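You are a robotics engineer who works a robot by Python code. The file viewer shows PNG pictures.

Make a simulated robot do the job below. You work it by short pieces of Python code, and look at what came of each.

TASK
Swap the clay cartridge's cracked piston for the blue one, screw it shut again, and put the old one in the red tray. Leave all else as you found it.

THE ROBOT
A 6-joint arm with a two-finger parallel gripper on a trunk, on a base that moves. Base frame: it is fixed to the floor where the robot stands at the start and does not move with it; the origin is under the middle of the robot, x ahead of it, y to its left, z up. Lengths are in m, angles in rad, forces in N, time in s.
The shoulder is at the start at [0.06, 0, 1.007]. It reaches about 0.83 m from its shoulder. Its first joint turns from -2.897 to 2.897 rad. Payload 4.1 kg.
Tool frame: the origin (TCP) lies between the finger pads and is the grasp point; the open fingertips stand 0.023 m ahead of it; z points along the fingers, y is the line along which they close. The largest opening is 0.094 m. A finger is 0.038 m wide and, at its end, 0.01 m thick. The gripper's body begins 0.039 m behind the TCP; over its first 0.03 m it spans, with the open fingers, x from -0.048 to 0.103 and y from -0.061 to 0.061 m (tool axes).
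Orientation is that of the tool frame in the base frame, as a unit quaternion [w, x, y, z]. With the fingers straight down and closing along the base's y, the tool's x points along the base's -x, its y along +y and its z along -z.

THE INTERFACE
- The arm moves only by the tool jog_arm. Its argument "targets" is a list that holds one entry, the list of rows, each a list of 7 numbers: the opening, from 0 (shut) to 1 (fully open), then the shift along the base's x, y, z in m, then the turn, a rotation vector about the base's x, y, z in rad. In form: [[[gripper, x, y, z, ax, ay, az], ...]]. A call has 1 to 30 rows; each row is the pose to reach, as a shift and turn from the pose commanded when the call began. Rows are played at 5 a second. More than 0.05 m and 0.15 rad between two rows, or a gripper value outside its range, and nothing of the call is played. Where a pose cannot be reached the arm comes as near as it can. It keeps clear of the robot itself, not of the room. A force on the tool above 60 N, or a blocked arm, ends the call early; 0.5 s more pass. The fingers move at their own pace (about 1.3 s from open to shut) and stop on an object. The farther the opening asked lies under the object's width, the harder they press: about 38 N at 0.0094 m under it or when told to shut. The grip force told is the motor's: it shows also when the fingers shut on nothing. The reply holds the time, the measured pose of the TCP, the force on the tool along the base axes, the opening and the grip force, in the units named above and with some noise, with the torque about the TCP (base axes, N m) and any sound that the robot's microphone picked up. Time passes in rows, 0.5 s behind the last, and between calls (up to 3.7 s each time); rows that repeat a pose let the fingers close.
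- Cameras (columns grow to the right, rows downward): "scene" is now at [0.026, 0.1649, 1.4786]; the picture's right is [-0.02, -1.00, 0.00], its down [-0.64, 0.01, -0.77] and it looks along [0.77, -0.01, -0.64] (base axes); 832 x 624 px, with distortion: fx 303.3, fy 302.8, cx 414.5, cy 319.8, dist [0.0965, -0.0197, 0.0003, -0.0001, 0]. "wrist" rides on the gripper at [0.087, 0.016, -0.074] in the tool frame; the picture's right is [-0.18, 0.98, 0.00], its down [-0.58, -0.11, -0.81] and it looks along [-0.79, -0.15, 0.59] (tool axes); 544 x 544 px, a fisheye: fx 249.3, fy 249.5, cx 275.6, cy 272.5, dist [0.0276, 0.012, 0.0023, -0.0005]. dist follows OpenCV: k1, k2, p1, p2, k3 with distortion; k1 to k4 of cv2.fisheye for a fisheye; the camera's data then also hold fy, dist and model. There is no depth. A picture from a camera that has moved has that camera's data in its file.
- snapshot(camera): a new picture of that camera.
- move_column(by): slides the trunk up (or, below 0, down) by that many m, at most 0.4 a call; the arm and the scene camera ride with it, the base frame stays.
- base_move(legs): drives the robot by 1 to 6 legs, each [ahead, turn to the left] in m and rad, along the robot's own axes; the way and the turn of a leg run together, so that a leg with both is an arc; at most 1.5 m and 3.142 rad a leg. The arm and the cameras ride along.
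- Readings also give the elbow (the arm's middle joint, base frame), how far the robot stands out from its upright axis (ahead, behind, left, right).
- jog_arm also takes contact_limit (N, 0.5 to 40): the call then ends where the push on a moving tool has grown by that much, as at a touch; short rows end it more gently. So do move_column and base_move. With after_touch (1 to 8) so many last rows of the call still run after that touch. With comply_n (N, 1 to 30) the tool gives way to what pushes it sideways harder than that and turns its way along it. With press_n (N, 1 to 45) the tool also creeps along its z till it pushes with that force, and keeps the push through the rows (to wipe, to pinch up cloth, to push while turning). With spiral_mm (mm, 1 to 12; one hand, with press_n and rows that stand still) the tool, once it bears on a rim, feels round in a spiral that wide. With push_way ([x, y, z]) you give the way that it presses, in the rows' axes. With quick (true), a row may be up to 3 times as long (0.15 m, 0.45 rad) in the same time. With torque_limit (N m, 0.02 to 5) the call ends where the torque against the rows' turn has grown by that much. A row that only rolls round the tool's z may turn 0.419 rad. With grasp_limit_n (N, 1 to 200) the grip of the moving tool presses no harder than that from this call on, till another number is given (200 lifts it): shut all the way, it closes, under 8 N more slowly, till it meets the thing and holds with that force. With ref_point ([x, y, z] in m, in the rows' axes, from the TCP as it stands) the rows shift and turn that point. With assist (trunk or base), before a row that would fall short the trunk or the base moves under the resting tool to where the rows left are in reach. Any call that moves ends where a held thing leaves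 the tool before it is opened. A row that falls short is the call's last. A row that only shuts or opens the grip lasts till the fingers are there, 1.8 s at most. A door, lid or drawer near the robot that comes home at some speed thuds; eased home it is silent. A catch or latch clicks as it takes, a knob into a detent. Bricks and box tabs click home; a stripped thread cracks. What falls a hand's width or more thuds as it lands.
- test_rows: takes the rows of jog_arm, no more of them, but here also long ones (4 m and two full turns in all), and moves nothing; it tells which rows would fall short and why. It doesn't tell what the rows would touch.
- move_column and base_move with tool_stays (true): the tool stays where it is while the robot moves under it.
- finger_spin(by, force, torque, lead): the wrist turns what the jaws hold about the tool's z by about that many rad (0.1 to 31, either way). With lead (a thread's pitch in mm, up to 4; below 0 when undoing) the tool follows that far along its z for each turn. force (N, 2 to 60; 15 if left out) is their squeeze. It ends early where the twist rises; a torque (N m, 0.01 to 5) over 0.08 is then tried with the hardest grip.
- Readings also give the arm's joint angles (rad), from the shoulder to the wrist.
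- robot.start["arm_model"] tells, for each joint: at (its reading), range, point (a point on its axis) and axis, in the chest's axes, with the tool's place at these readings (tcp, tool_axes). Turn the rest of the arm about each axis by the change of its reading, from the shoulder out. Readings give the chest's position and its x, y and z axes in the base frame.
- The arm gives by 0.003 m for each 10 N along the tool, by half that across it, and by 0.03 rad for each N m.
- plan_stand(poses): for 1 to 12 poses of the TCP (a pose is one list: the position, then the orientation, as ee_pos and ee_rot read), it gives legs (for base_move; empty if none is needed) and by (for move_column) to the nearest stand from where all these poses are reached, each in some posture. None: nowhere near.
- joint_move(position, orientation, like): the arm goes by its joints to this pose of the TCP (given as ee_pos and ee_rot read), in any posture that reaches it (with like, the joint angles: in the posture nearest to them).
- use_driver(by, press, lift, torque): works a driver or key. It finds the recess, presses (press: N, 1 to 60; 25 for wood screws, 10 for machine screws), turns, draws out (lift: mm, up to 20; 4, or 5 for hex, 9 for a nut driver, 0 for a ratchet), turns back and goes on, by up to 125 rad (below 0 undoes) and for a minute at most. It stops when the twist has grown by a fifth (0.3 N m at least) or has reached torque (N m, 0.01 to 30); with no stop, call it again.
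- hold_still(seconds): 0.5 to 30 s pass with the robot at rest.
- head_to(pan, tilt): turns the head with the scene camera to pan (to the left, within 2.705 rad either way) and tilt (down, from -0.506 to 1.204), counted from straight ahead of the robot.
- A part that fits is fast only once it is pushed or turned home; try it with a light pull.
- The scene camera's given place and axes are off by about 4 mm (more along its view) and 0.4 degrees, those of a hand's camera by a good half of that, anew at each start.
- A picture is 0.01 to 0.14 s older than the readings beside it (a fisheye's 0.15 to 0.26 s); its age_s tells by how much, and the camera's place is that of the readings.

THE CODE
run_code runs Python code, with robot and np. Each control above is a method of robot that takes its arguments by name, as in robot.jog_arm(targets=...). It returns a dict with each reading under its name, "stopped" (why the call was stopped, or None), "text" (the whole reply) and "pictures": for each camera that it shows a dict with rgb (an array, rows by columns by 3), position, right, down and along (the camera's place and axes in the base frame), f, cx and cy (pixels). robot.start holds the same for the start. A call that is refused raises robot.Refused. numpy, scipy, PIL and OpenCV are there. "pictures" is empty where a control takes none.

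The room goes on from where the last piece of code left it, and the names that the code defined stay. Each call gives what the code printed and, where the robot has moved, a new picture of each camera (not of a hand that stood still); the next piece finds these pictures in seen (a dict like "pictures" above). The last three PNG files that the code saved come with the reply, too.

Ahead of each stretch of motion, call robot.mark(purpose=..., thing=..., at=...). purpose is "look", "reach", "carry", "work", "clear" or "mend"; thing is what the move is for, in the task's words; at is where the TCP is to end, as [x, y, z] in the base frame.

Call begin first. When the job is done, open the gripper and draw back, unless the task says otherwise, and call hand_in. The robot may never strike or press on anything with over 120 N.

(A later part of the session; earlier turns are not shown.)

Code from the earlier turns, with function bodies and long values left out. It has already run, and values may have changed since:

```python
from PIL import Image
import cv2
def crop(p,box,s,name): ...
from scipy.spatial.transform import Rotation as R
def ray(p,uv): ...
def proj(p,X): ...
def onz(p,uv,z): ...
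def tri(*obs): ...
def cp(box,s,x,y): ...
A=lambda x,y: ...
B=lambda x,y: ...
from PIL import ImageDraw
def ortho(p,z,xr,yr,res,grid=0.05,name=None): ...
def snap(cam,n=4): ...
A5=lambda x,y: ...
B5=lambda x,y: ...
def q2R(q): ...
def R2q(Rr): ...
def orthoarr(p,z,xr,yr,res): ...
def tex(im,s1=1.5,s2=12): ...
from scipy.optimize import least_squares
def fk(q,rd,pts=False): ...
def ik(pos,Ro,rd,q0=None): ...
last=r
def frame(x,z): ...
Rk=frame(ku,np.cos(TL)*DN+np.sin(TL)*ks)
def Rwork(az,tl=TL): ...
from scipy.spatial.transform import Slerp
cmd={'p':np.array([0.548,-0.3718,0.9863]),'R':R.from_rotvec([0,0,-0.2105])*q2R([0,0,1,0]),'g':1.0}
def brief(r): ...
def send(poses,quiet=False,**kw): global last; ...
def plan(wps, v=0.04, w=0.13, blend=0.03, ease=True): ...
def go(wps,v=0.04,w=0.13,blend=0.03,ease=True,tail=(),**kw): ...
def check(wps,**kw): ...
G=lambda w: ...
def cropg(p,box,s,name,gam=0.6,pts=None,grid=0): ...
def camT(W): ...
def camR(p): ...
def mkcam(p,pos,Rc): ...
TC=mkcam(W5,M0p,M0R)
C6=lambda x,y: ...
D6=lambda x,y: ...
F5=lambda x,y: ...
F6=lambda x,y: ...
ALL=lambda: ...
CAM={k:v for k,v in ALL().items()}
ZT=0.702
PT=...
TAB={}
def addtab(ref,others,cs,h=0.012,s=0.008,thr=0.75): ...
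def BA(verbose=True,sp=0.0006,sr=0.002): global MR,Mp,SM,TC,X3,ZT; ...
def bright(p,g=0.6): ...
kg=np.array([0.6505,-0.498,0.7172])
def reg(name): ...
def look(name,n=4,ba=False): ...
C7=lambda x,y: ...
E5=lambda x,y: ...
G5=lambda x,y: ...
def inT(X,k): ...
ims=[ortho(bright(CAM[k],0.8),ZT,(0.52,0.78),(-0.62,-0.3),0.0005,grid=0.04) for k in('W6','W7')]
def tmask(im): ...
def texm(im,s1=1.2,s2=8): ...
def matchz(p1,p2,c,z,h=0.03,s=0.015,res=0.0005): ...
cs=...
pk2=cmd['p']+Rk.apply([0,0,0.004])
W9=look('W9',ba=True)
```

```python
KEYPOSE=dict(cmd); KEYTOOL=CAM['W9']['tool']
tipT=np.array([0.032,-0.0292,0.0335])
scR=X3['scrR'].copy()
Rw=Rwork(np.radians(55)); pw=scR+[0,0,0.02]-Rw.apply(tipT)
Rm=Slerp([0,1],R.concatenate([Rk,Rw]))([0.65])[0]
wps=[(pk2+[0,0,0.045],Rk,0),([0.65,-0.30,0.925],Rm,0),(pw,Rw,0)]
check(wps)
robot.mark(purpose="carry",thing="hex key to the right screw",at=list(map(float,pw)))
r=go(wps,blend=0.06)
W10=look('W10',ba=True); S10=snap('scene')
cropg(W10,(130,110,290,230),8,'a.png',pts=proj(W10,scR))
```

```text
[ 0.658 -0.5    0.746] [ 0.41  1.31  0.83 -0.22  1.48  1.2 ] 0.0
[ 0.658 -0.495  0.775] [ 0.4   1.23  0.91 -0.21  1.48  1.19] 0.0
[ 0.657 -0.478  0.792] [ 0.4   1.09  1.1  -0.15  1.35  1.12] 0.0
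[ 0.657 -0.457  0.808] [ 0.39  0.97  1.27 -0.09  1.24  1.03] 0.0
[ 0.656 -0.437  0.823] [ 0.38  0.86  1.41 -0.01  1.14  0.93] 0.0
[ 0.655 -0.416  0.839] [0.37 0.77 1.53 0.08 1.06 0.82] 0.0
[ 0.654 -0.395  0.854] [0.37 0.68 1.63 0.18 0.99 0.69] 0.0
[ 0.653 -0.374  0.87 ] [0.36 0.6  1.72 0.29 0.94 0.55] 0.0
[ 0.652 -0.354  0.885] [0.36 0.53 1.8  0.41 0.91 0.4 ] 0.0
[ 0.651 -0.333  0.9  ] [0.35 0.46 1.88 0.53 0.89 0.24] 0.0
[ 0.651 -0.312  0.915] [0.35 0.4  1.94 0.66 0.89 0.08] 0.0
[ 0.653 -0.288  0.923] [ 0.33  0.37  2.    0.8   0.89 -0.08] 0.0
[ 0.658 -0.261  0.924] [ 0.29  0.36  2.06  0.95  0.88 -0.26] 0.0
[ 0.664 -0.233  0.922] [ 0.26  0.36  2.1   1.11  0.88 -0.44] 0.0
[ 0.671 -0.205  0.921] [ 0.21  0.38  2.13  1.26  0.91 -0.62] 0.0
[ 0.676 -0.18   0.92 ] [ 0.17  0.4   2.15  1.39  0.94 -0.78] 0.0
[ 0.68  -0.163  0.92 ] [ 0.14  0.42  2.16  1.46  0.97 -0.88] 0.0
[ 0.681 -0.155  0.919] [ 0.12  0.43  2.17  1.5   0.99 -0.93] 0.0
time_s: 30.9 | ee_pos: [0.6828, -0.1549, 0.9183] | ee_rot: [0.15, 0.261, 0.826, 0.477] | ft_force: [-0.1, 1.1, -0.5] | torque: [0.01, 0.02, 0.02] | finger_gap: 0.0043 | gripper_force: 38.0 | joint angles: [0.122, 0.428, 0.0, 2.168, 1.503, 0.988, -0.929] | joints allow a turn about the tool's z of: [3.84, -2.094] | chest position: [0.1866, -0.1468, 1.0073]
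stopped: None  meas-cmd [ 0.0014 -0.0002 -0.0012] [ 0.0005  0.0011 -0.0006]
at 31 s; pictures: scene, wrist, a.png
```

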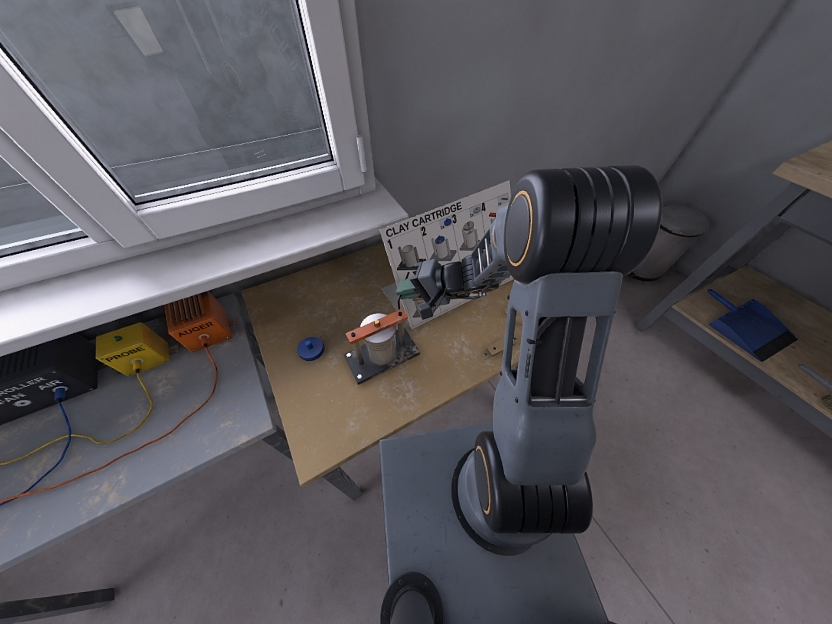

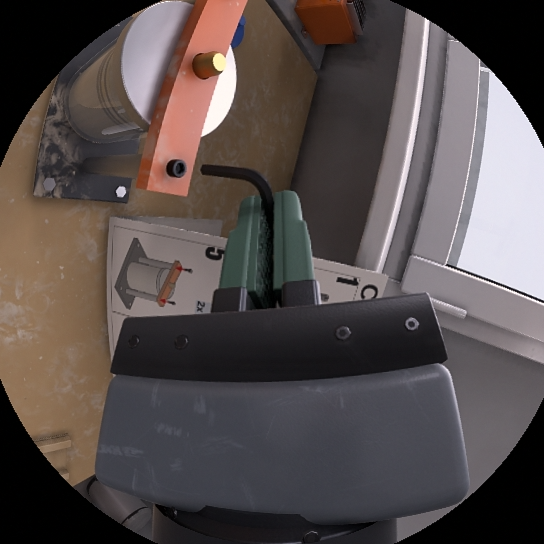

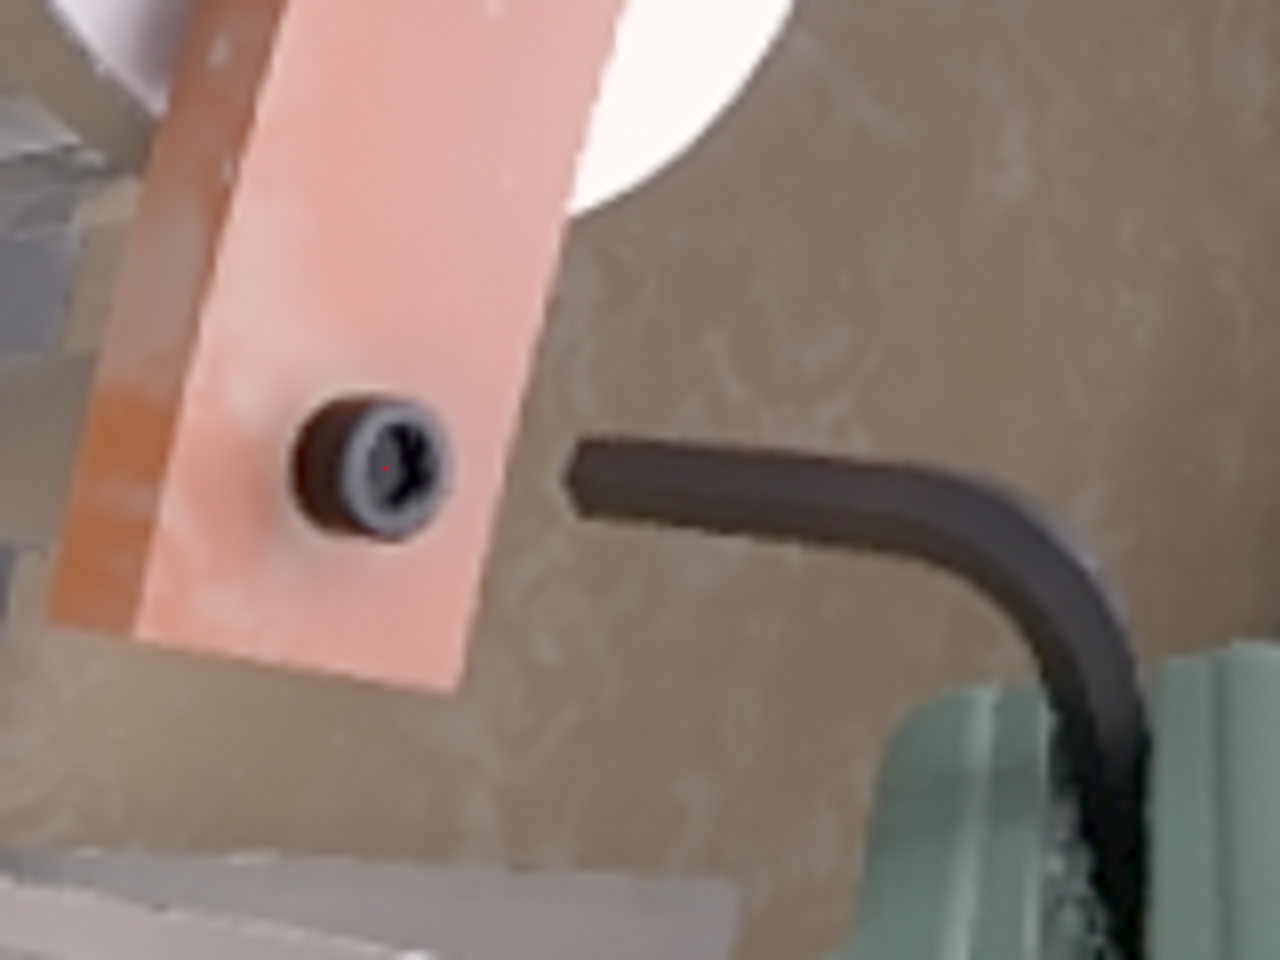

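```python
W10=look('W10',n=12,ba=True)
C10=lambda x,y:cp((130,110),8,x,y)
PT['scrR']['W10']=C10(397,466)
PT['barRF']={'W10':C10(134,638),'W5':G5(657,835),'W0':B(908,569)}
PT['barRB']={'W10':C10(458,694),'W5':G5(640,982),'W0':B(921,604)}
PT['barRFlow']={'W10':C10(47,622),'W5':G5(610,787),'W0':B(906,543)}
PT['boltRB']={'W10':(121,191.5),'W5':G5(217,671),'W0':B(897,399)}
cs2=[(x,y) for x in(0.54,0.57,0.60,0.63,0.66) for y in(-0.21,-0.24,-0.27)]+[(0.56,-0.12),(0.53,-0.11),(0.58,-0.14)]
print(addtab('W5',['W10'],cs2,h=0.016,s=0.005,thr=0.8)); BA()
scR=X3['scrR'].copy()
def headview(c,X,name,h=0.008,g=0.5,ang=None):
    im=ortho(bright(c,g),X[2],(X[0]-h,X[0]+h),(X[1]-h,X[1]+h),h/400,grid=0); d=ImageDraw.Draw(im)
    s=400/h; d.ellipse([400-0.005*s,400-0.005*s,400+0.005*s,400+0.005*s],outline=(0,255,0)); d.ellipse([398,398,402,402],fill=(255,0,0))
    if ang is not None:
        d.polygon([(400-0.003*s*np.sin(a),400-0.003*s*np.cos(a)) for a in np.radians(ang+30+60*np.arange(6))],outline=(255,255,0))
    if name: im.save(name)
    return im
headview(CAM['W10'],scR,'a.png')
```

```text
4
mount [-0.0029 -0.0003  0.0015  0.0008 -0.0008 -0.0041] sd [0.0004 0.0002 0.0005 0.0013 0.0016 0.0015] 
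scene [-0.      0.0009  0.0003 -0.0012  0.0033 -0.0011] ZT 0.6999 0.0006 fing [ 0.0009 -0.0007 -0.0003] 0.84
W5 [-0.0001 -0.0005  0.0002 -0.0006  0.0002 -0.0011] (38, np.float64(0.05)) ('tool-cmd', array([ 0.0001,  0.0004, -0.0003]), array([-0.0006,  0.0002, -0.0011]))
W6 [ 0.0001 -0.0006 -0.0011  0.0001 -0.0002 -0.0014] (40, np.float64(0.04)) ('tool-cmd', array([-0.0006,  0.0004, -0.0023]), array([-0.0015,  0.0024, -0.0011]))
W0 [ 0.0002  0.0002  0.     -0.0007 -0.      0.0016] (19, np.float64(0.06)) 
W7 [ 0.0002  0.0002  0.0012 -0.0004 -0.0001  0.0008] (15, np.float64(0.04)) ('tool-cmd', array([0.0009, 0.0003, 0.0007]), array([-0.0011,  0.0052, -0.0008]))
W9 [-0.0003  0.0007  0.0001  0.0002 -0.0004  0.0004] (13, np.float64(0.03)) ('tool-cmd', array([ 0.0009,  0.0001, -0.0002]), array([-0.001 ,  0.0006,  0.    ]))
W10 [-0.0001  0.     -0.0004  0.0002 -0.0006  0.0003] (4, np.float64(0.03)) ('tool-cmd', array([-0.0001,  0.0007, -0.0007]), array([0.0001, 0.0006, 0.0026]))
S0 [ 0.      0.0001  0.      0.0001 -0.0005  0.0001] (3, np.float64(0.13)) 
S5 [-0.0001 -0.     -0.     -0.0003  0.0008 -0.0002] (20, np.float64(0.05)) 
hole1 [ 0.5583 -0.3643  0.7125] {'S5': 0.2, 'W5': 0.17, 'W6': 0.06}
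hole2 [ 0.5647 -0.4077  0.7125] {'S5': 0.19, 'W5': 0.04, 'W6': 0.07}
bs2 [ 0.5686 -0.4373  0.7049] {'W5': 0.35, 'W0': 0.27, 'W6': 0.1}
klong [ 0.6405 -0.5586  0.7168] {'W5': 0.1, 'W6': 0.02, 'W0': 0.1}
kshort [ 0.6231 -0.4612  0.7174] {'W5': 0.39, 'W6': 0.39, 'W7': 0.22}
scrR [ 0.6639 -0.1243  0.8576] {'W5': 0.11, 'W0': 0.21, 'S5': 0.28, 'S0': 0.3, 'W10': 0.1}
scrL [ 0.6437 -0.0015  0.8599] {'S5': 0.06, 'S0': 0.07}
barRF [ 0.6516 -0.1404  0.8529] {'W10': 0.07, 'W5': 0.09, 'W0': 0.23}
barRB [ 0.679  -0.1365  0.8535] {'W10': 0.11, 'W5': 0.12, 'W0': 0.25}
barRFlow [ 0.6519 -0.1403  0.8406] {'W10': 0.11, 'W5': 0.19, 'W0': 0.16}
boltRB [ 0.704  -0.1396  0.7184] {'W10': 0.09, 'W5': 0.14, 'W0': 0.1}
at 31 s; pictures: a.png
```

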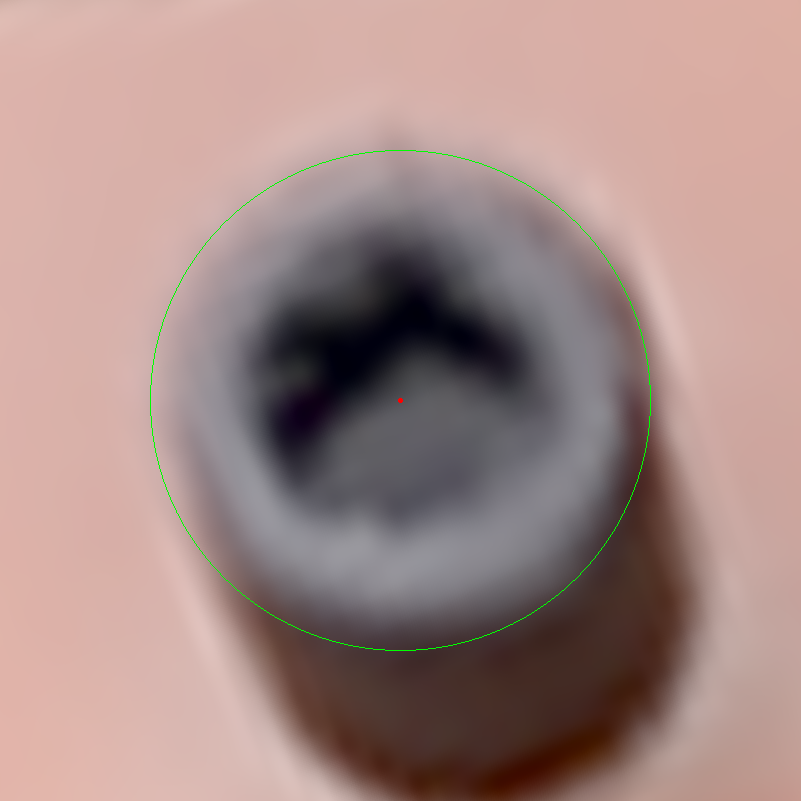

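```python
def pixrays(c,X,n=14,ss=4):
    u0,v0=np.round(proj(c,X)).astype(int); o=(np.arange((2*n+1)*ss)+0.5)/ss-0.5-n
    U,V=np.meshgrid(u0+o,v0+o); d=ray(c,np.c_[U.ravel(),V.ravel()])
    img=(c['rgb'][v0-n:v0+n+1,u0-n:u0+n+1]/255.)**1.6
    return d,img
def hexlabels(o,d,X,ang,dep,af=0.0052,Rh=0.005,H=0.006,ch=0.0005):
    o=o-X; sl=d[:,:2]/-d[:,2:3]; p=o[:2]+sl*o[2]; rr=np.hypot(*p.T)
    lab=np.zeros(len(d),int)
    t=np.clip(-(p*sl).sum(1)/(sl*sl).sum(1),ch,H); lab[np.hypot(*(p+sl*t[:,None]).T)<Rh]=1
    lab[np.hypot(*(p+sl*ch).T)<Rh]=2; lab[rr<Rh-ch]=3
    a=np.radians(ang+60*np.arange(6)); N=np.c_[np.cos(a),np.sin(a)]
    g=af/2-p@N.T; ins=(g>0).all(1); sn=sl@N.T
    tt=np.where(sn>1e-6,g/np.maximum(sn,1e-6),1e9); w=tt.argmin(1)
    lab[ins]=np.where(tt.min(1)>dep,4,5+w)[ins]
    return lab
def linfit(lab,img,nl,ss=4,blur=0.55,mask=None):
    n=img.shape[0]; Bm=[]
    for l in range(nl):
        m=cv2.GaussianBlur((lab==l).reshape(n*ss,n*ss).astype(np.float32),(0,0),blur*ss); Bm.append(m.reshape(n,ss,n,ss).mean((1,3)).ravel())
    Bm=np.array(Bm).T; y=img.reshape(-1,3); w=np.ones(n*n) if mask is None else mask.ravel().astype(float)
    co=np.linalg.solve((Bm*w[:,None]).T@Bm+1e-2*np.eye(nl),(Bm*w[:,None]).T@y); co=np.clip(co,0,1); pr=Bm@co
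    return (((pr-y)**2).sum(1)*w).sum(),pr.reshape(img.shape)
from scipy.optimize import minimize
def fithead(c,X,name=None):
    d,img=pixrays(c,X); o=c['position']
    f=lambda x:linfit(np.minimum(hexlabels(o,d,X+[x[0]/1e3,x[1]/1e3,0],0,0.003,H=x[2]/1e3),5),img,6)[0]
    s=minimize(f,[0,0,6],method='Nelder-Mead',options=dict(initial_simplex=[[0,0,6],[.4,0,6],[0,.4,6],[0,0,5.4]],xatol=0.02,fatol=1e-4))
    Xn=X+[s.x[0]/1e3,s.x[1]/1e3,0]; H=s.x[2]/1e3
    n=img.shape[0]; mask=(hexlabels(o,d,Xn,0,0.003,Rh=0.0044)>=3).reshape(n,4,n,4).mean((1,3))>0.7
    out=[]
    for ang in range(0,60,5):
        g=lambda x:linfit(np.minimum(hexlabels(o,d,Xn+[x[0]/1e3,x[1]/1e3,0],ang,x[2]/1e3,af=x[3]/1e3,H=H),5),img,6,mask=mask)[0]+0.002*(x[0]**2+x[1]**2)
        x0=np.array([0,0,3,5.3]); t=minimize(g,x0,method='Nelder-Mead',options=dict(initial_simplex=np.vstack([x0,x0+0.3*np.eye(4)]),xatol=0.03,fatol=1e-5)); out.append((t.fun,ang,t.x))
    print('centre',Xn,'H',round(H,4),[(a,round(e*1e3,1)) for e,a,_ in out]); b=min(out,key=lambda t:t[0]); print(b)
    if name:
        pr=linfit(np.minimum(hexlabels(o,d,Xn+[b[2][0]/1e3,b[2][1]/1e3,0],b[1],b[2][2]/1e3,af=b[2][3]/1e3,H=H),5),img,6)[1]
        Image.fromarray((255*np.hstack([img,pr])**0.33).astype(np.uint8)).resize((1160,580),Image.BICUBIC).save(name)
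    return Xn,b[1]
Xn,ang=fithead(CAM['W10'],scR,'a.png')
def keypts(tip,roll=30,yaw=0,L=0.0333):
    s=np.array([0,-np.cos(np.radians(roll)),np.sin(np.radians(roll))]); u=np.array([1,0,0.]); n=np.cross(s,u)
    return np.array([tip-s*t+0.00289*(np.cos(a)*u+np.sin(a)*n) for t in(0,0.01,0.02) for a in np.radians(60*np.arange(6))]+[tip-s*L-u*t+0.00289*(np.cos(a)*s+np.sin(a)*n) for t in(0.012,0.02) for a in np.radians(60*np.arange(6))])
cropg(W10,(190,150,290,220),14,'b.png',pts=proj(TC,keypts(tipT)))
```

```text
centre [ 0.664  -0.1245  0.8576] H 0.0058 [(0, np.float64(113.8)), (5, np.float64(122.5)), (10, np.float64(131.7)), (15, np.float64(153.8)), (20, np.float64(136.8)), (25, np.float64(140.4)), (30, np.float64(127.9)), (35, np.float64(128.8)), (40, np.float64(122.5)), (45, np.float64(115.6)), (50, np.float64(113.6)), (55, np.float64(128.3))]
(np.float64(0.11357274284248468), 50, array([0.2115, 0.2571, 3.7857, 5.9443]))
at 31 s; pictures: a.png, b.png
```

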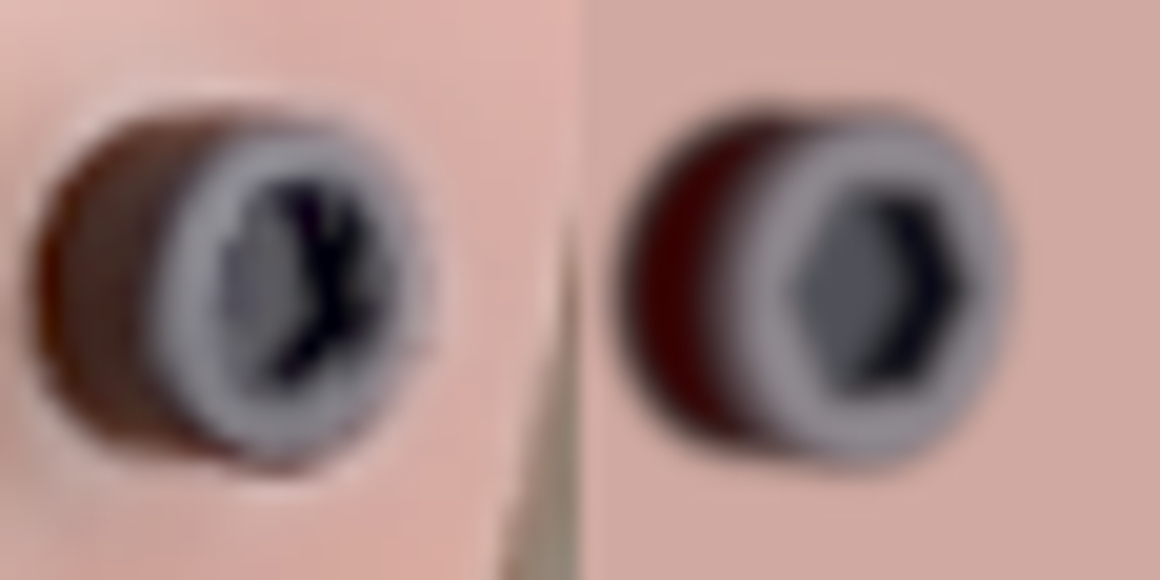

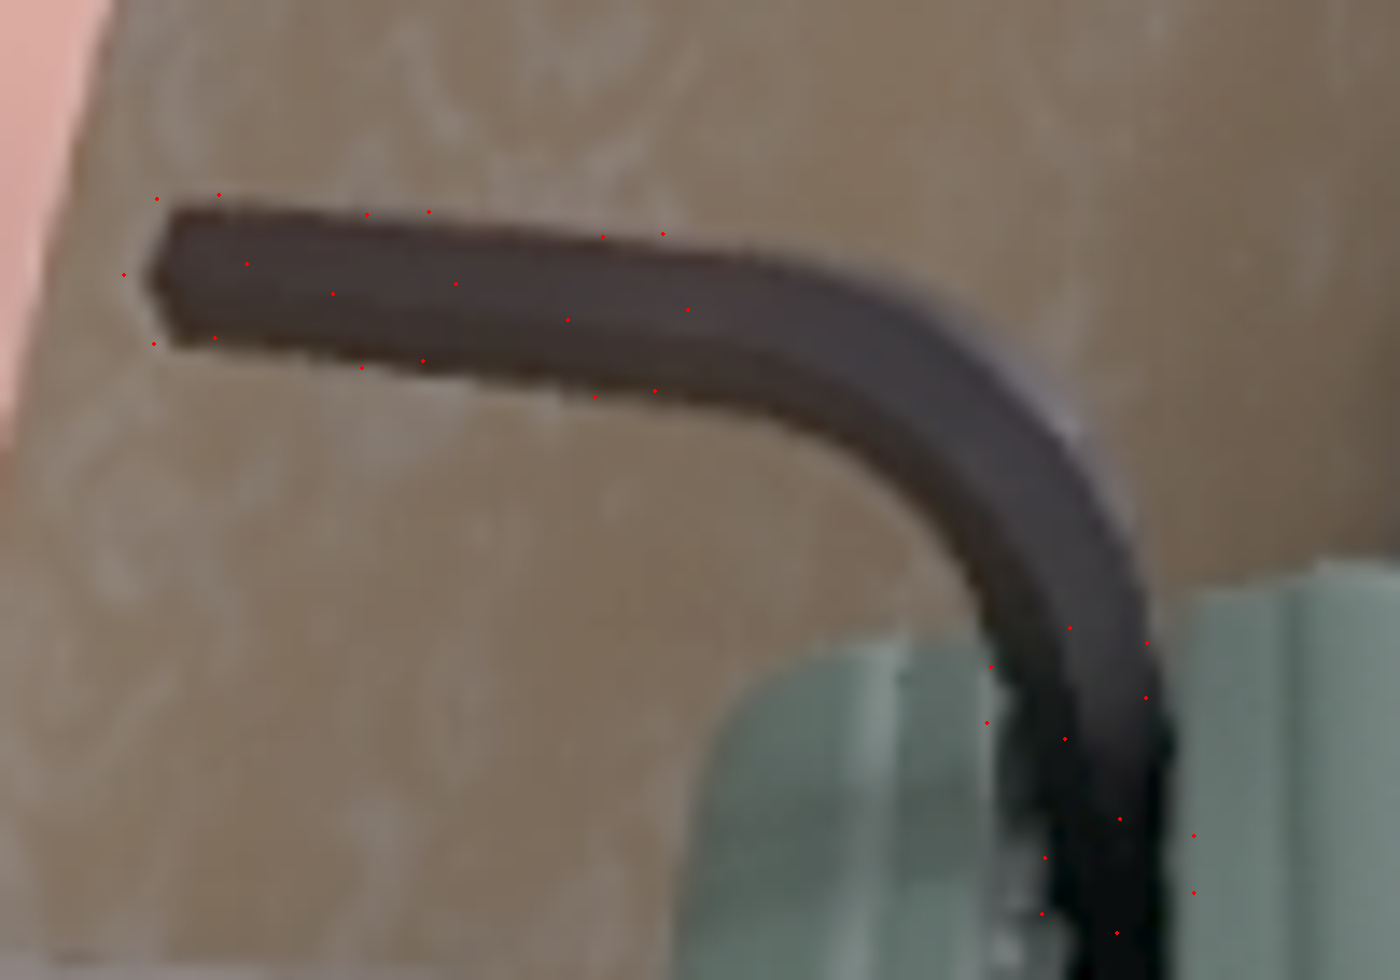

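```python
tipT=np.array([0.0319,-0.0282,0.0329]); scR=np.array([0.6641,-0.1244,0.8577])
def keymask(c,X,n=14):
    u0,v0=np.round(proj(c,X)).astype(int); m=np.zeros((544,544),np.uint8)
    cv2.fillConvexPoly(m,cv2.convexHull(np.round(proj(TC,keypts(tipT)[:18])).astype(np.int32)),1)
    return cv2.dilate(m,np.ones((5,5)))[v0-n:v0+n+1,u0-n:u0+n+1]==0
def findhead(c,X,key=True):
    d,img=pixrays(c,X); o=c['position']; mask=keymask(c,X) if key else None
    f=lambda x:linfit(np.minimum(hexlabels(o,d,X+[x[0]/1e3,x[1]/1e3,0],0,0.003,H=0.0058),4),img,5,mask=mask)[0]
    x0=min(([a,b] for a in(-2,0,2) for b in(-2,0,2)),key=f); x0=np.array(x0,float)
    s=minimize(f,x0,method='Nelder-Mead',options=dict(initial_simplex=np.vstack([x0,x0+0.6*np.eye(2)]),xatol=0.02,fatol=1e-4))
    return X+[s.x[0]/1e3,s.x[1]/1e3,0]
def tipof(c): return c['tool'][0]+c['tool'][1].apply(tipT)
def keyview(c,name='a.png',X=None):
    pts=proj(TC,keypts(tipT)[:18])
    if X is not None: pts=np.vstack([pts,proj(c,[X+[0.005*np.cos(a),0.005*np.sin(a),-0.0058] for a in np.linspace(0,6.28,24)])])
    cropg(c,(170,135,300,225),10,name,pts=pts)
az=43; Rw=Rwork(np.radians(az)); pw=scR+[0,0,0.003]-Rw.apply(tipT)
robot.mark(purpose="work",thing="right screw of the clay cartridge",at=list(map(float,pw-[0,0,0.006])))
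r=go([(pw-[0,0.0005,0],Rw,0)],v=0.01,w=0.08)
c=look('k1'); X=findhead(c,scR); print('head',X,'tip',tipof(c),'diff',X-tipof(c)); keyview(c,X=X)
```

```text
time_s: 32.3 | ee_pos: [0.6767, -0.1597, 0.9004] | ee_rot: [0.198, 0.346, 0.794, 0.459] | ft_force: [-0.3, -0.2, 0.2] | torque: [-0.01, 0.0, -0.01] | finger_gap: 0.0043 | gripper_force: 38.3 | joint angles: [0.106, 0.414, 0.0, 2.286, 1.782, 0.888, -1.065] | joints allow a turn about the tool's z of: [4.014, -1.92] | chest position: [0.1867, -0.1469, 1.0073]
stopped: None  meas-cmd [ 0.0014 -0.0017 -0.0012] [0.0021 0.0024 0.0002]
head [ 0.6621 -0.1254  0.8577] tip [ 0.6643 -0.1257  0.8595] diff [-0.0022  0.0003 -0.0018]
at 32 s; pictures: scene, wrist, a.png
```

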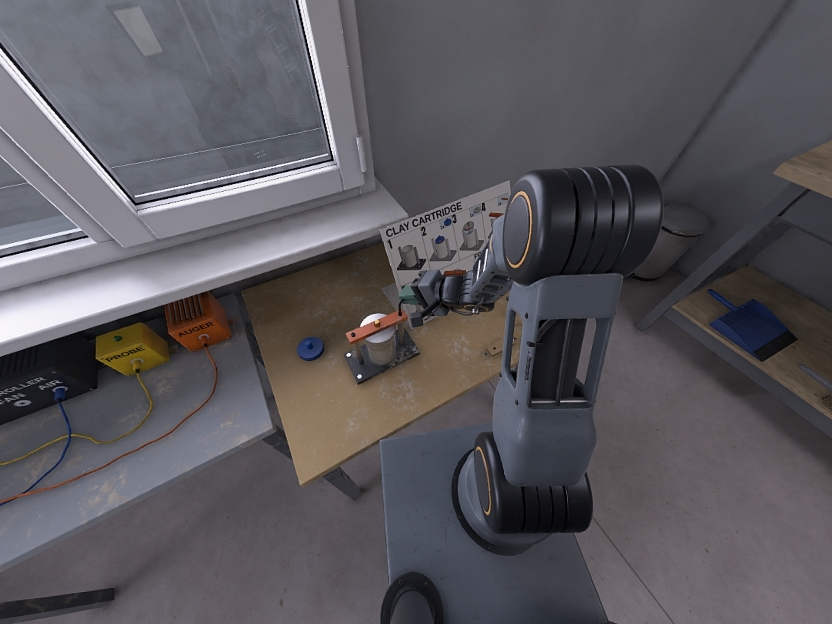

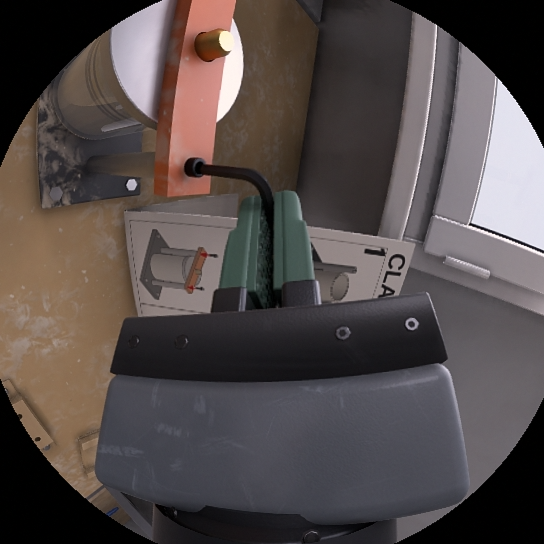

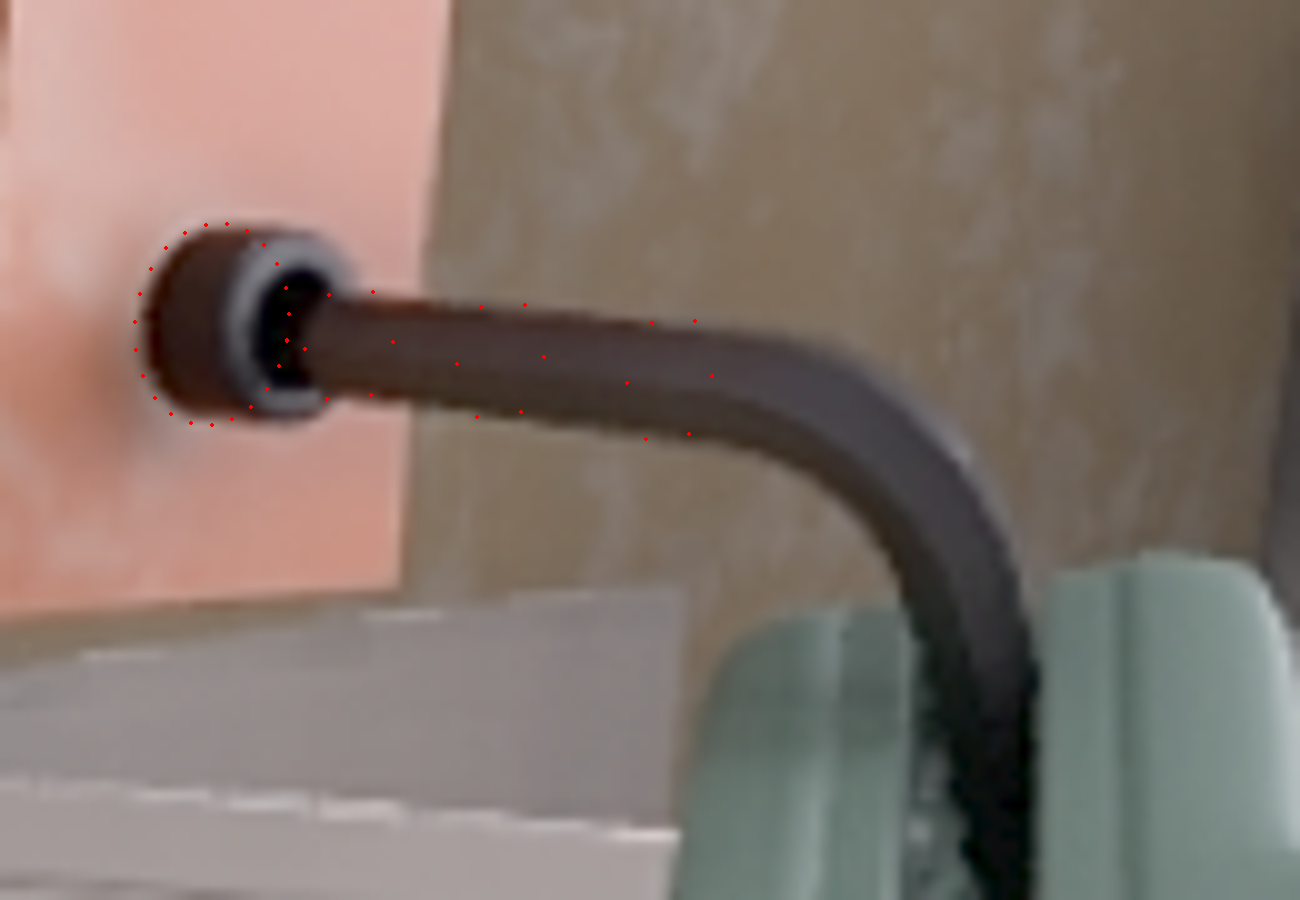

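```python
TN=np.array([0.99,0.141]); TT=np.array([-0.141,0.99])
def tmask(im):
    f=im.astype(np.float32)+1; f=cv2.blur(f,(3,3)); rg=f[...,0]/f[...,1]; gb=f[...,1]/f[...,2]
    m=(rg>1.08)&(rg<1.48)&(gb>1.06)&(gb<1.8)&(f[...,0]>35)
    return cv2.erode(m.astype(np.uint8),np.ones((3,3)))>0
def handmask(gap):
    m=np.zeros((544,544),np.uint8)
    for sy in(-1,1):
        P_=[[x,sy*(gap/2+y),z] for x in(-0.02,0.02) for y,z in((0,0.024),(0.012,0.024),(0.021,-0.04),(0,-0.04))]
        cv2.fillConvexPoly(m,cv2.convexHull(np.round(proj(TC,P_)).astype(np.int32)),1)
    cv2.fillPoly(m,[np.array([[115,312],[435,287],[480,480],[480,544],[85,544],[90,440]])],1)
    yy,xx=np.mgrid[:544,:544]; m[np.hypot(xx-275,yy-272)>288]=1; m[:4]=1;m[:,:4]=1;m[:,-4:]=1
    return m>0
CC=np.array([0.6547,-0.0627])
def ontable(c):
    c=np.array(c); a=c@TN; b=c@TT
    if not(0.455<a<1.03 and -0.66<b<0.115): return False
    if a>0.665 and b<-0.23: return False
    if abs(a-CC@TN)<0.07 and abs(b-CC@TT)<0.115: return False
    if abs(a-0.50)<0.035 and abs(b+0.462)<0.08: return False
    if 0.585<c[0]<0.69 and -0.57<c[1]<-0.435: return False
    return True
def tabmatches(c,ref,h=0.016,s=0.005,step=0.025,thr=0.85):
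    out=[]; ms=[handmask(k['rd']['finger_gap']) for k in(c,ref)]
    for x in np.arange(0.44,1.05,step):
        for y in np.arange(-0.6,0.28,step):
            if not ontable((x,y)): continue
            ok=True
            for k,m in zip((c,ref),ms):
                uv=np.round(proj(k,[[x+a,y+b,ZT] for a in(-h,h) for b in(-h,h)])).astype(int)
                if uv.min()<0 or uv.max()>543 or m[uv[:,1],uv[:,0]].any(): ok=False
            if not ok: continue
            d,sc=matchz(ref,c,(x,y),ZT,h=h,s=s,res=0.0005)
            if sc>thr: out.append(([x,y,ZT],proj(c,[x+d[0],y+d[1],ZT])))
    return out
def locate(c,refs,extra=(),verbose=True,**kw):
    M=sum([tabmatches(c,CAM[k] if isinstance(k,str) else k,**kw) for k in refs],[])+list(extra)
    p0,R0=c['tool']
    def cam(x):
        p=p0+x[:3]; Rt=R.from_rotvec(x[3:])*R0; q=mkcam(c,p+Rt.apply(Mp),Rt*MR); q['tool']=(p,Rt); return q
    if len(M)<3: print('few matches',len(M)); return c
    X=np.array([m[0] for m in M]); U=np.array([m[1] for m in M])
    f=lambda x:np.r_[x/([0.002]*3+[0.004]*3),((proj(cam(x),X)-U)/0.15).ravel()]
    s=least_squares(f,np.zeros(6),loss='soft_l1',x_scale=0.001); s=least_squares(f,s.x,loss='cauchy',x_scale=0.001)
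    e=np.linalg.norm(proj(cam(s.x),X)-U,axis=1)
    if verbose: print('locate n',len(M),'inl',(e<0.4).sum(),'med',np.median(e).round(2),'corr',s.x,'sd',np.sqrt(np.diag(np.linalg.pinv(s.jac.T@s.jac)))[:3],'tool-cmd',cam(s.x)['tool'][0]-c['cmd']['p'])
    return cam(s.x)
c=locate(CAM['k1'],['W10','W5']); CAM['k1']=c
X=findhead(c,scR); print('head',X,'tip',tipof(c),'diff',X-tipof(c))
K=lambda x,y:cp((170,135),10,x,y)
print(onz(c,K(396,585),X3['barRB'][2]),X3['barRB'],onz(c,K(295,325),scR[2]))
```

```text
locate n 67 inl 66 med 0.08 corr [0.001  0.001  0.0012 0.0016 0.0012 0.0087] sd [0.0002 0.0002 0.0001] tool-cmd [ 0.0012  0.0001 -0.    ]
head [ 0.664  -0.1244  0.8577] tip [ 0.665  -0.1247  0.8608] diff [-0.001   0.0004 -0.0031]
[ 0.6784 -0.136   0.8535] [ 0.679  -0.1365  0.8535] [ 0.664  -0.1241  0.8577]
at 32 s; pictures: none, as the robot has not moved
```

```python
r=send([(cmd['p']+[-0.001,0.0004,-0.002],Rw,0)])
r=send([(cmd['p'],Rw,0)]*4,press_n=8,push_way=[0,0,-1],spiral_mm=2)
c=locate(look('k2'),['W10']); CAM['k2']=c
print('tip',tipof(c),'diff',scR-tipof(c)); keyview(c,X=scR)
```

```text
time_s: 32.8 | ee_pos: [0.6759, -0.1578, 0.8978] | ee_rot: [0.198, 0.345, 0.794, 0.459] | ft_force: [0.9, -0.8, 0.9] | torque: [-0.01, -0.04, 0.0] | finger_gap: 0.0043 | gripper_force: 38.1 | joint angles: [0.106, 0.417, 0.0, 2.29, 1.789, 0.89, -1.077] | joints allow a turn about the tool's z of: [4.014, -1.92] | chest position: [0.1867, -0.1468, 1.0073]
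stopped: None  meas-cmd [ 0.0016 -0.0002 -0.0018] [0.0017 0.0015 0.0018]
time_s: 50.0 | ee_pos: [0.6762, -0.1595, 0.8934] | ee_rot: [0.199, 0.348, 0.792, 0.46] | ft_force: [-0.4, 0.5, 9.2] | mean force: [0.24, -0.93, 7.45] | torque: [0.28, 0.12, -0.04] | finger_gap: 0.0043 | gripper_force: 38.2 | joint angles: [0.106, 0.433, 0.0, 2.288, 1.805, 0.895, -1.089] | joints allow a turn about the tool's z of: [4.014, -1.92] | the tool went since the first touch: [-0.0001, -0.0001, -0.0004] | chest position: [0.1871, -0.1471, 1.0059]
stopped: None  meas-cmd [0. 0. 0.] [ 0.0057  0.0012 -0.0048]
locate n 27 inl 27 med 0.09 corr [-0.0004  0.0002 -0.0002  0.0069  0.0001 -0.0155] sd [0.0004 0.0003 0.0002] tool-cmd [-0.001   0.0016  0.0017]
tip [ 0.6646 -0.124   0.8546] diff [-0.0005 -0.0004  0.0031]
at 50 s; pictures: scene, wrist, a.png
```

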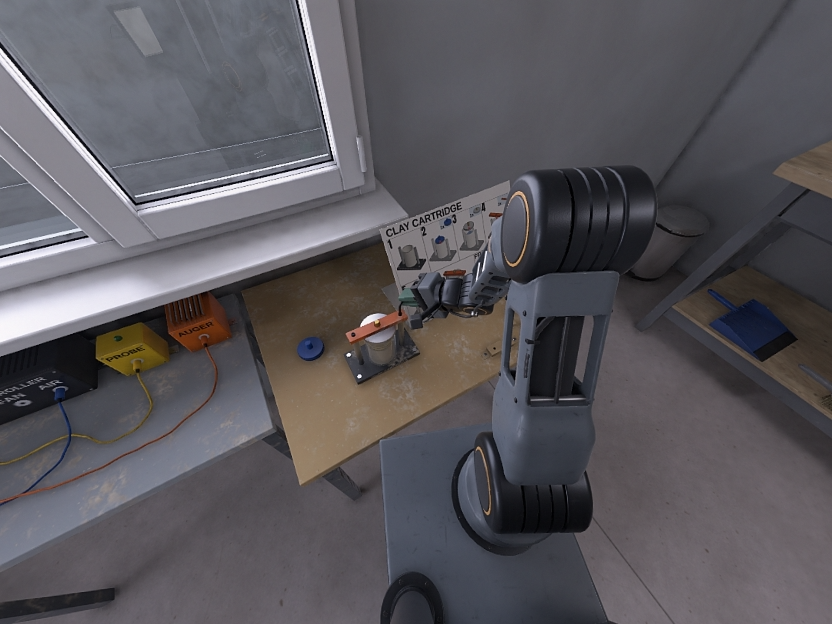

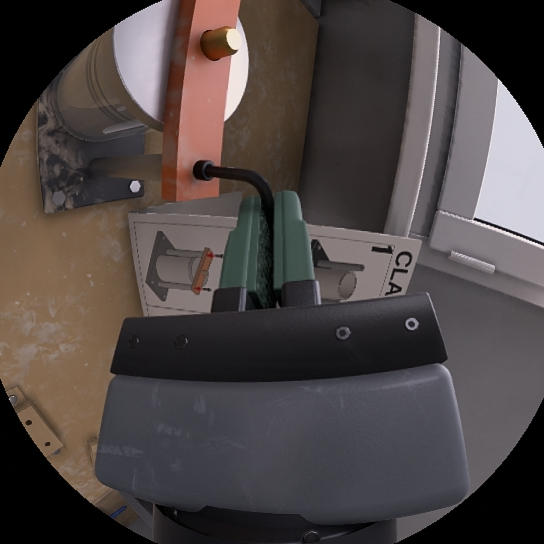

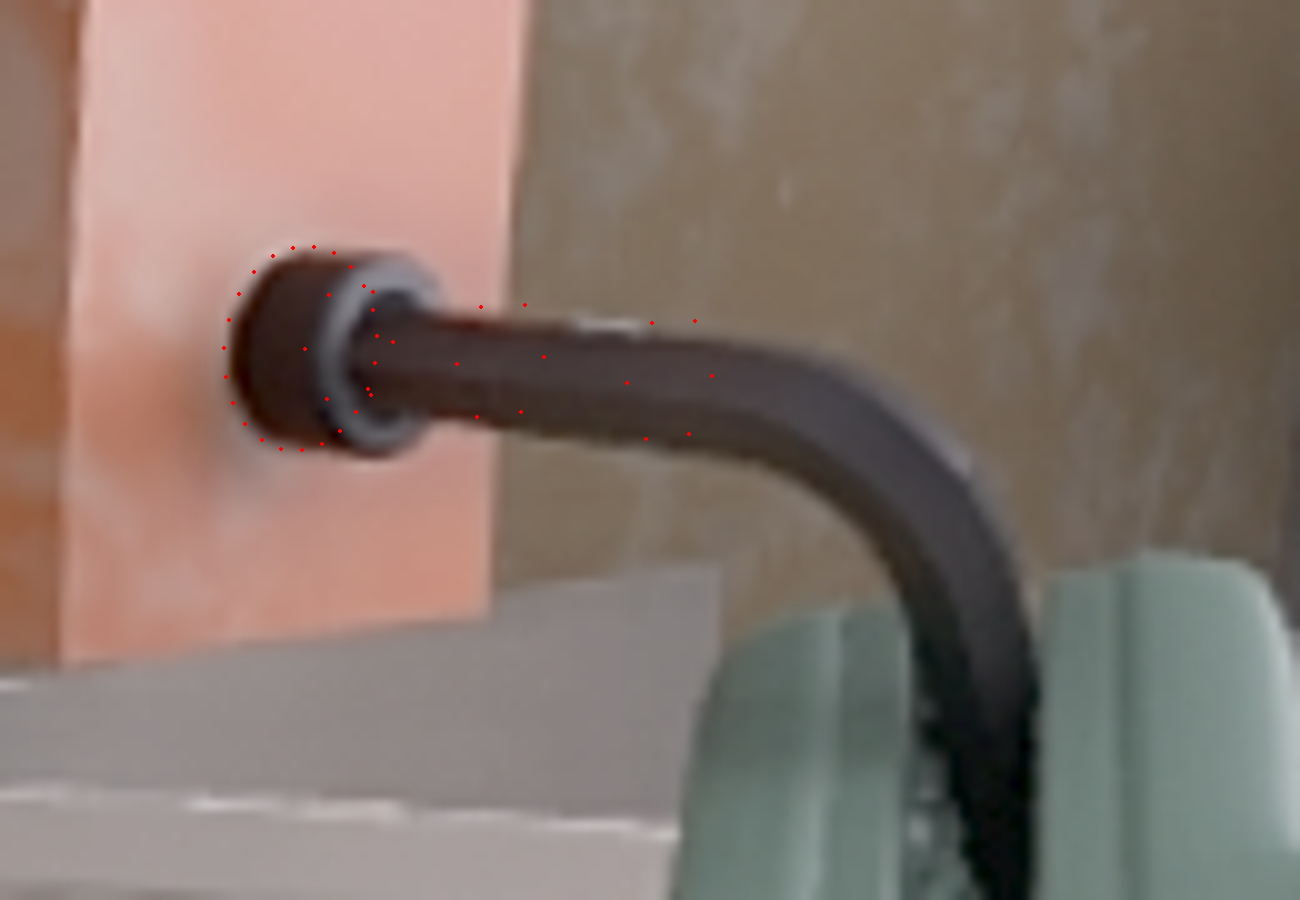

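```python
def turn(ang,ref,step=0.04,hold=2,**kw):
    global last
    n=int(np.ceil(abs(ang)/step)); rows=[[0,0,0,0,0,0,float(ang*(i+1)/n)] for i in range(n)]; rows+=[rows[-1]]*hold
    r=robot.jog_arm(targets=[rows],ref_point=list(map(float,ref)),**kw); last=r
    Rz=R.from_rotvec([0,0,ang])
    cmd.update(p=np.array(r['ee_pos']),R=Rz*cmd['R'] if not r['stopped'] else q2R(r['ee_rot']))
    brief(r); F=np.array(r.get('mean force',r['ft_force'])); rf=Rz.apply(ref)
    print('stopped',r['stopped'],'torque about tip',np.array(r['torque'])-np.cross(rf,F))
    return r
def azof(c):
    z=c['tool'][1].apply([1,0,0]); return np.degrees(np.arctan2(z[1],z[0])-np.pi/2)%360
ref=scR-[0,0,0.003]-c['tool'][0]
r=turn(0.24,ref,press_n=6,push_way=[0,0,-1],torque_limit=2.0)
c=locate(look('k3'),['W10'],s=0.012); CAM['k3']=c
print('az',azof(c),'tip',tipof(c),'diff',scR-tipof(c)); keyview(c,X=scR)
```

```text
time_s: 51.9 | ee_pos: [0.6831, -0.1549, 0.8951] | ee_rot: [0.147, 0.258, 0.825, 0.481] | ft_force: [-0.8, 0.6, 3.8] | mean force: [0.03, 0.73, 6.64] | torque: [0.18, 0.09, -0.07] | finger_gap: 0.0043 | gripper_force: 38.0 | joint angles: [0.127, 0.503, 0.0, 2.154, 1.532, 1.0, -1.0] | joints allow a turn about the tool's z of: [4.014, -1.92] | chest position: [0.1874, -0.1469, 1.0058]
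stopped None torque about tip [-0.048  -0.0335 -0.0554]
locate n 62 inl 62 med 0.05 corr [ 0.0003  0.      0.0007  0.0023 -0.0012  0.0019] sd [0.0002 0.0001 0.0001] tool-cmd [-0.0006  0.0008  0.    ]
az 55.69784770532851 tip [ 0.6643 -0.1238  0.8546] diff [-0.0002 -0.0006  0.0031]
at 52 s; pictures: scene, wrist, a.png
```

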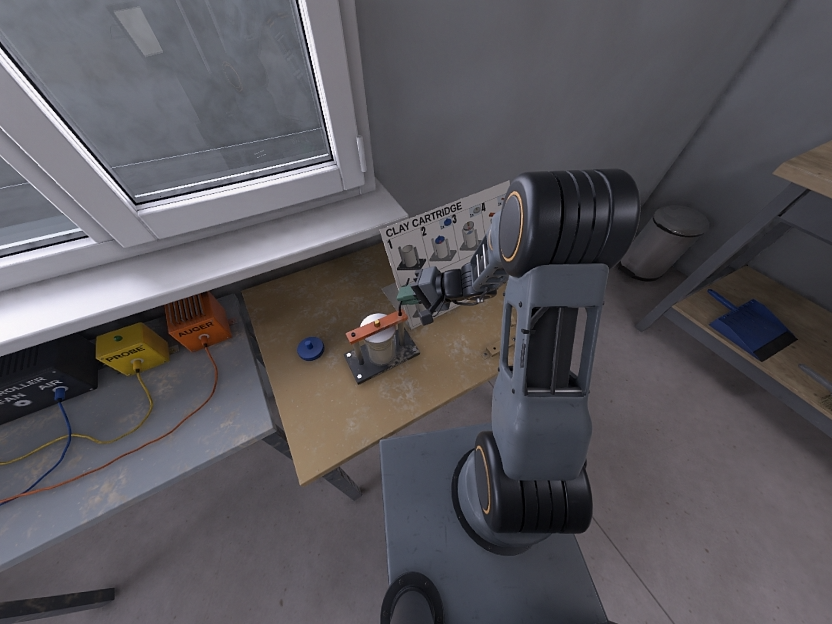

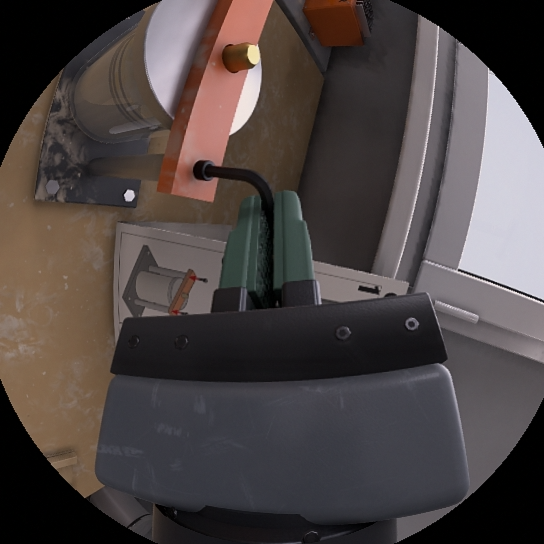

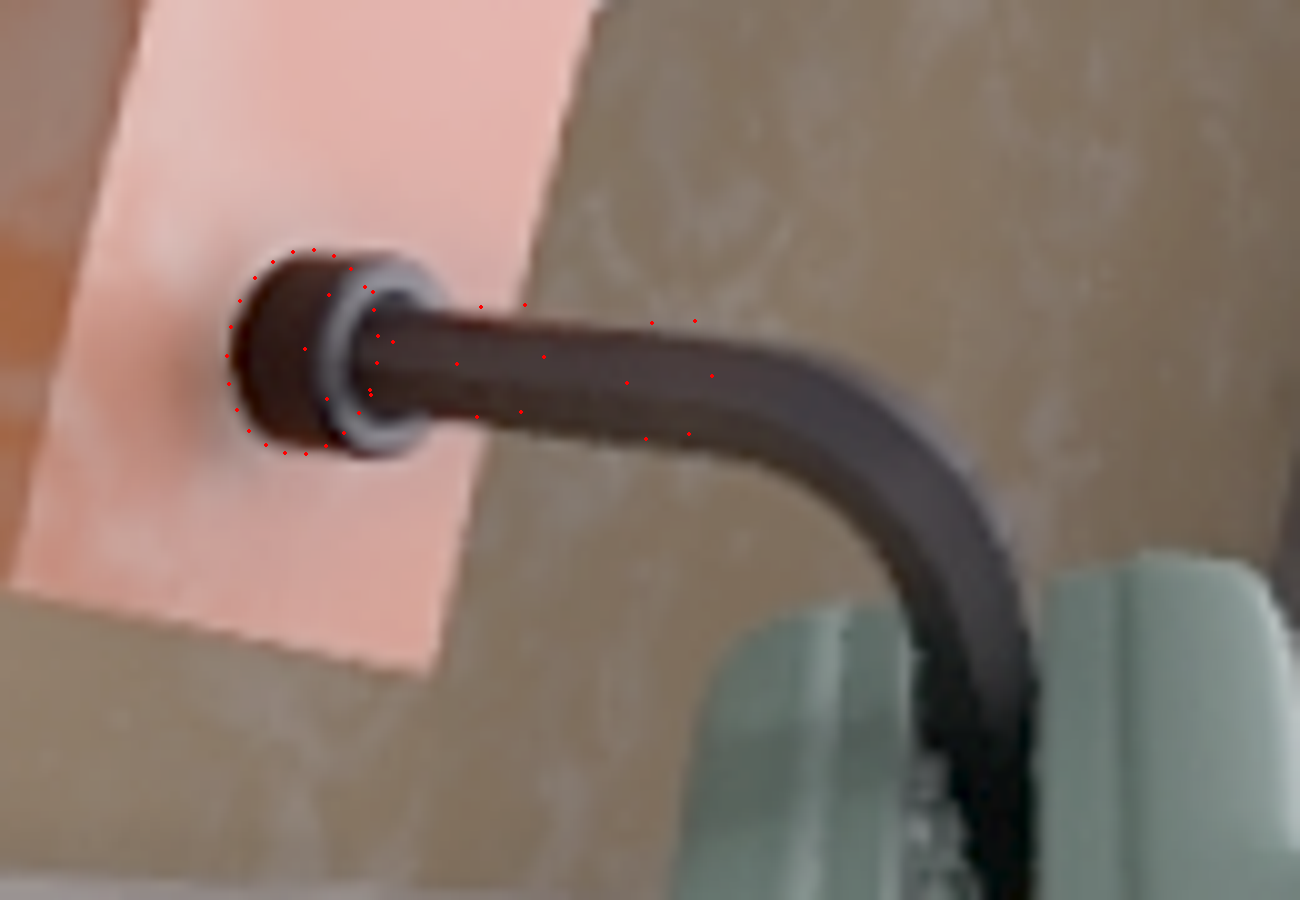

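```python
ref=scR-[0,0,0.003]-c['tool'][0]
r=turn(0.3,ref,press_n=6,push_way=[0,0,-1],torque_limit=0.3)
c=locate(look('k4'),['W10'],s=0.012); CAM['k4']=c
print('az',azof(c),'tip',tipof(c),'diff',scR-tipof(c)); keyview(c,X=scR)
```

```text
time_s: 54.2 | ee_pos: [0.691, -0.1483, 0.8941] | ee_rot: [0.073, 0.129, 0.856, 0.495] | ft_force: [-0.1, 1.4, 3.8] | mean force: [-1.01, 0.7, 6.12] | torque: [0.11, 0.12, -0.05] | finger_gap: 0.0043 | gripper_force: 38.5 | joint angles: [0.117, 0.6, 0.0, 1.957, 1.239, 1.157, -0.92] | joints allow a turn about the tool's z of: [3.84, -2.094] | chest position: [0.1873, -0.147, 1.0058]
stopped None torque about tip [-0.0589 -0.0823 -0.0547]
locate n 29 inl 29 med 0.07 corr [-0.0005 -0.0001 -0.0002  0.0027 -0.0002  0.0022] sd [0.0003 0.0002 0.0002] tool-cmd [-0.0006  0.001   0.0011]
az 73.01291546239251 tip [ 0.664  -0.1241  0.8544] diff [ 0.0001 -0.0003  0.0033]
at 54 s; pictures: scene, wrist, a.png
```

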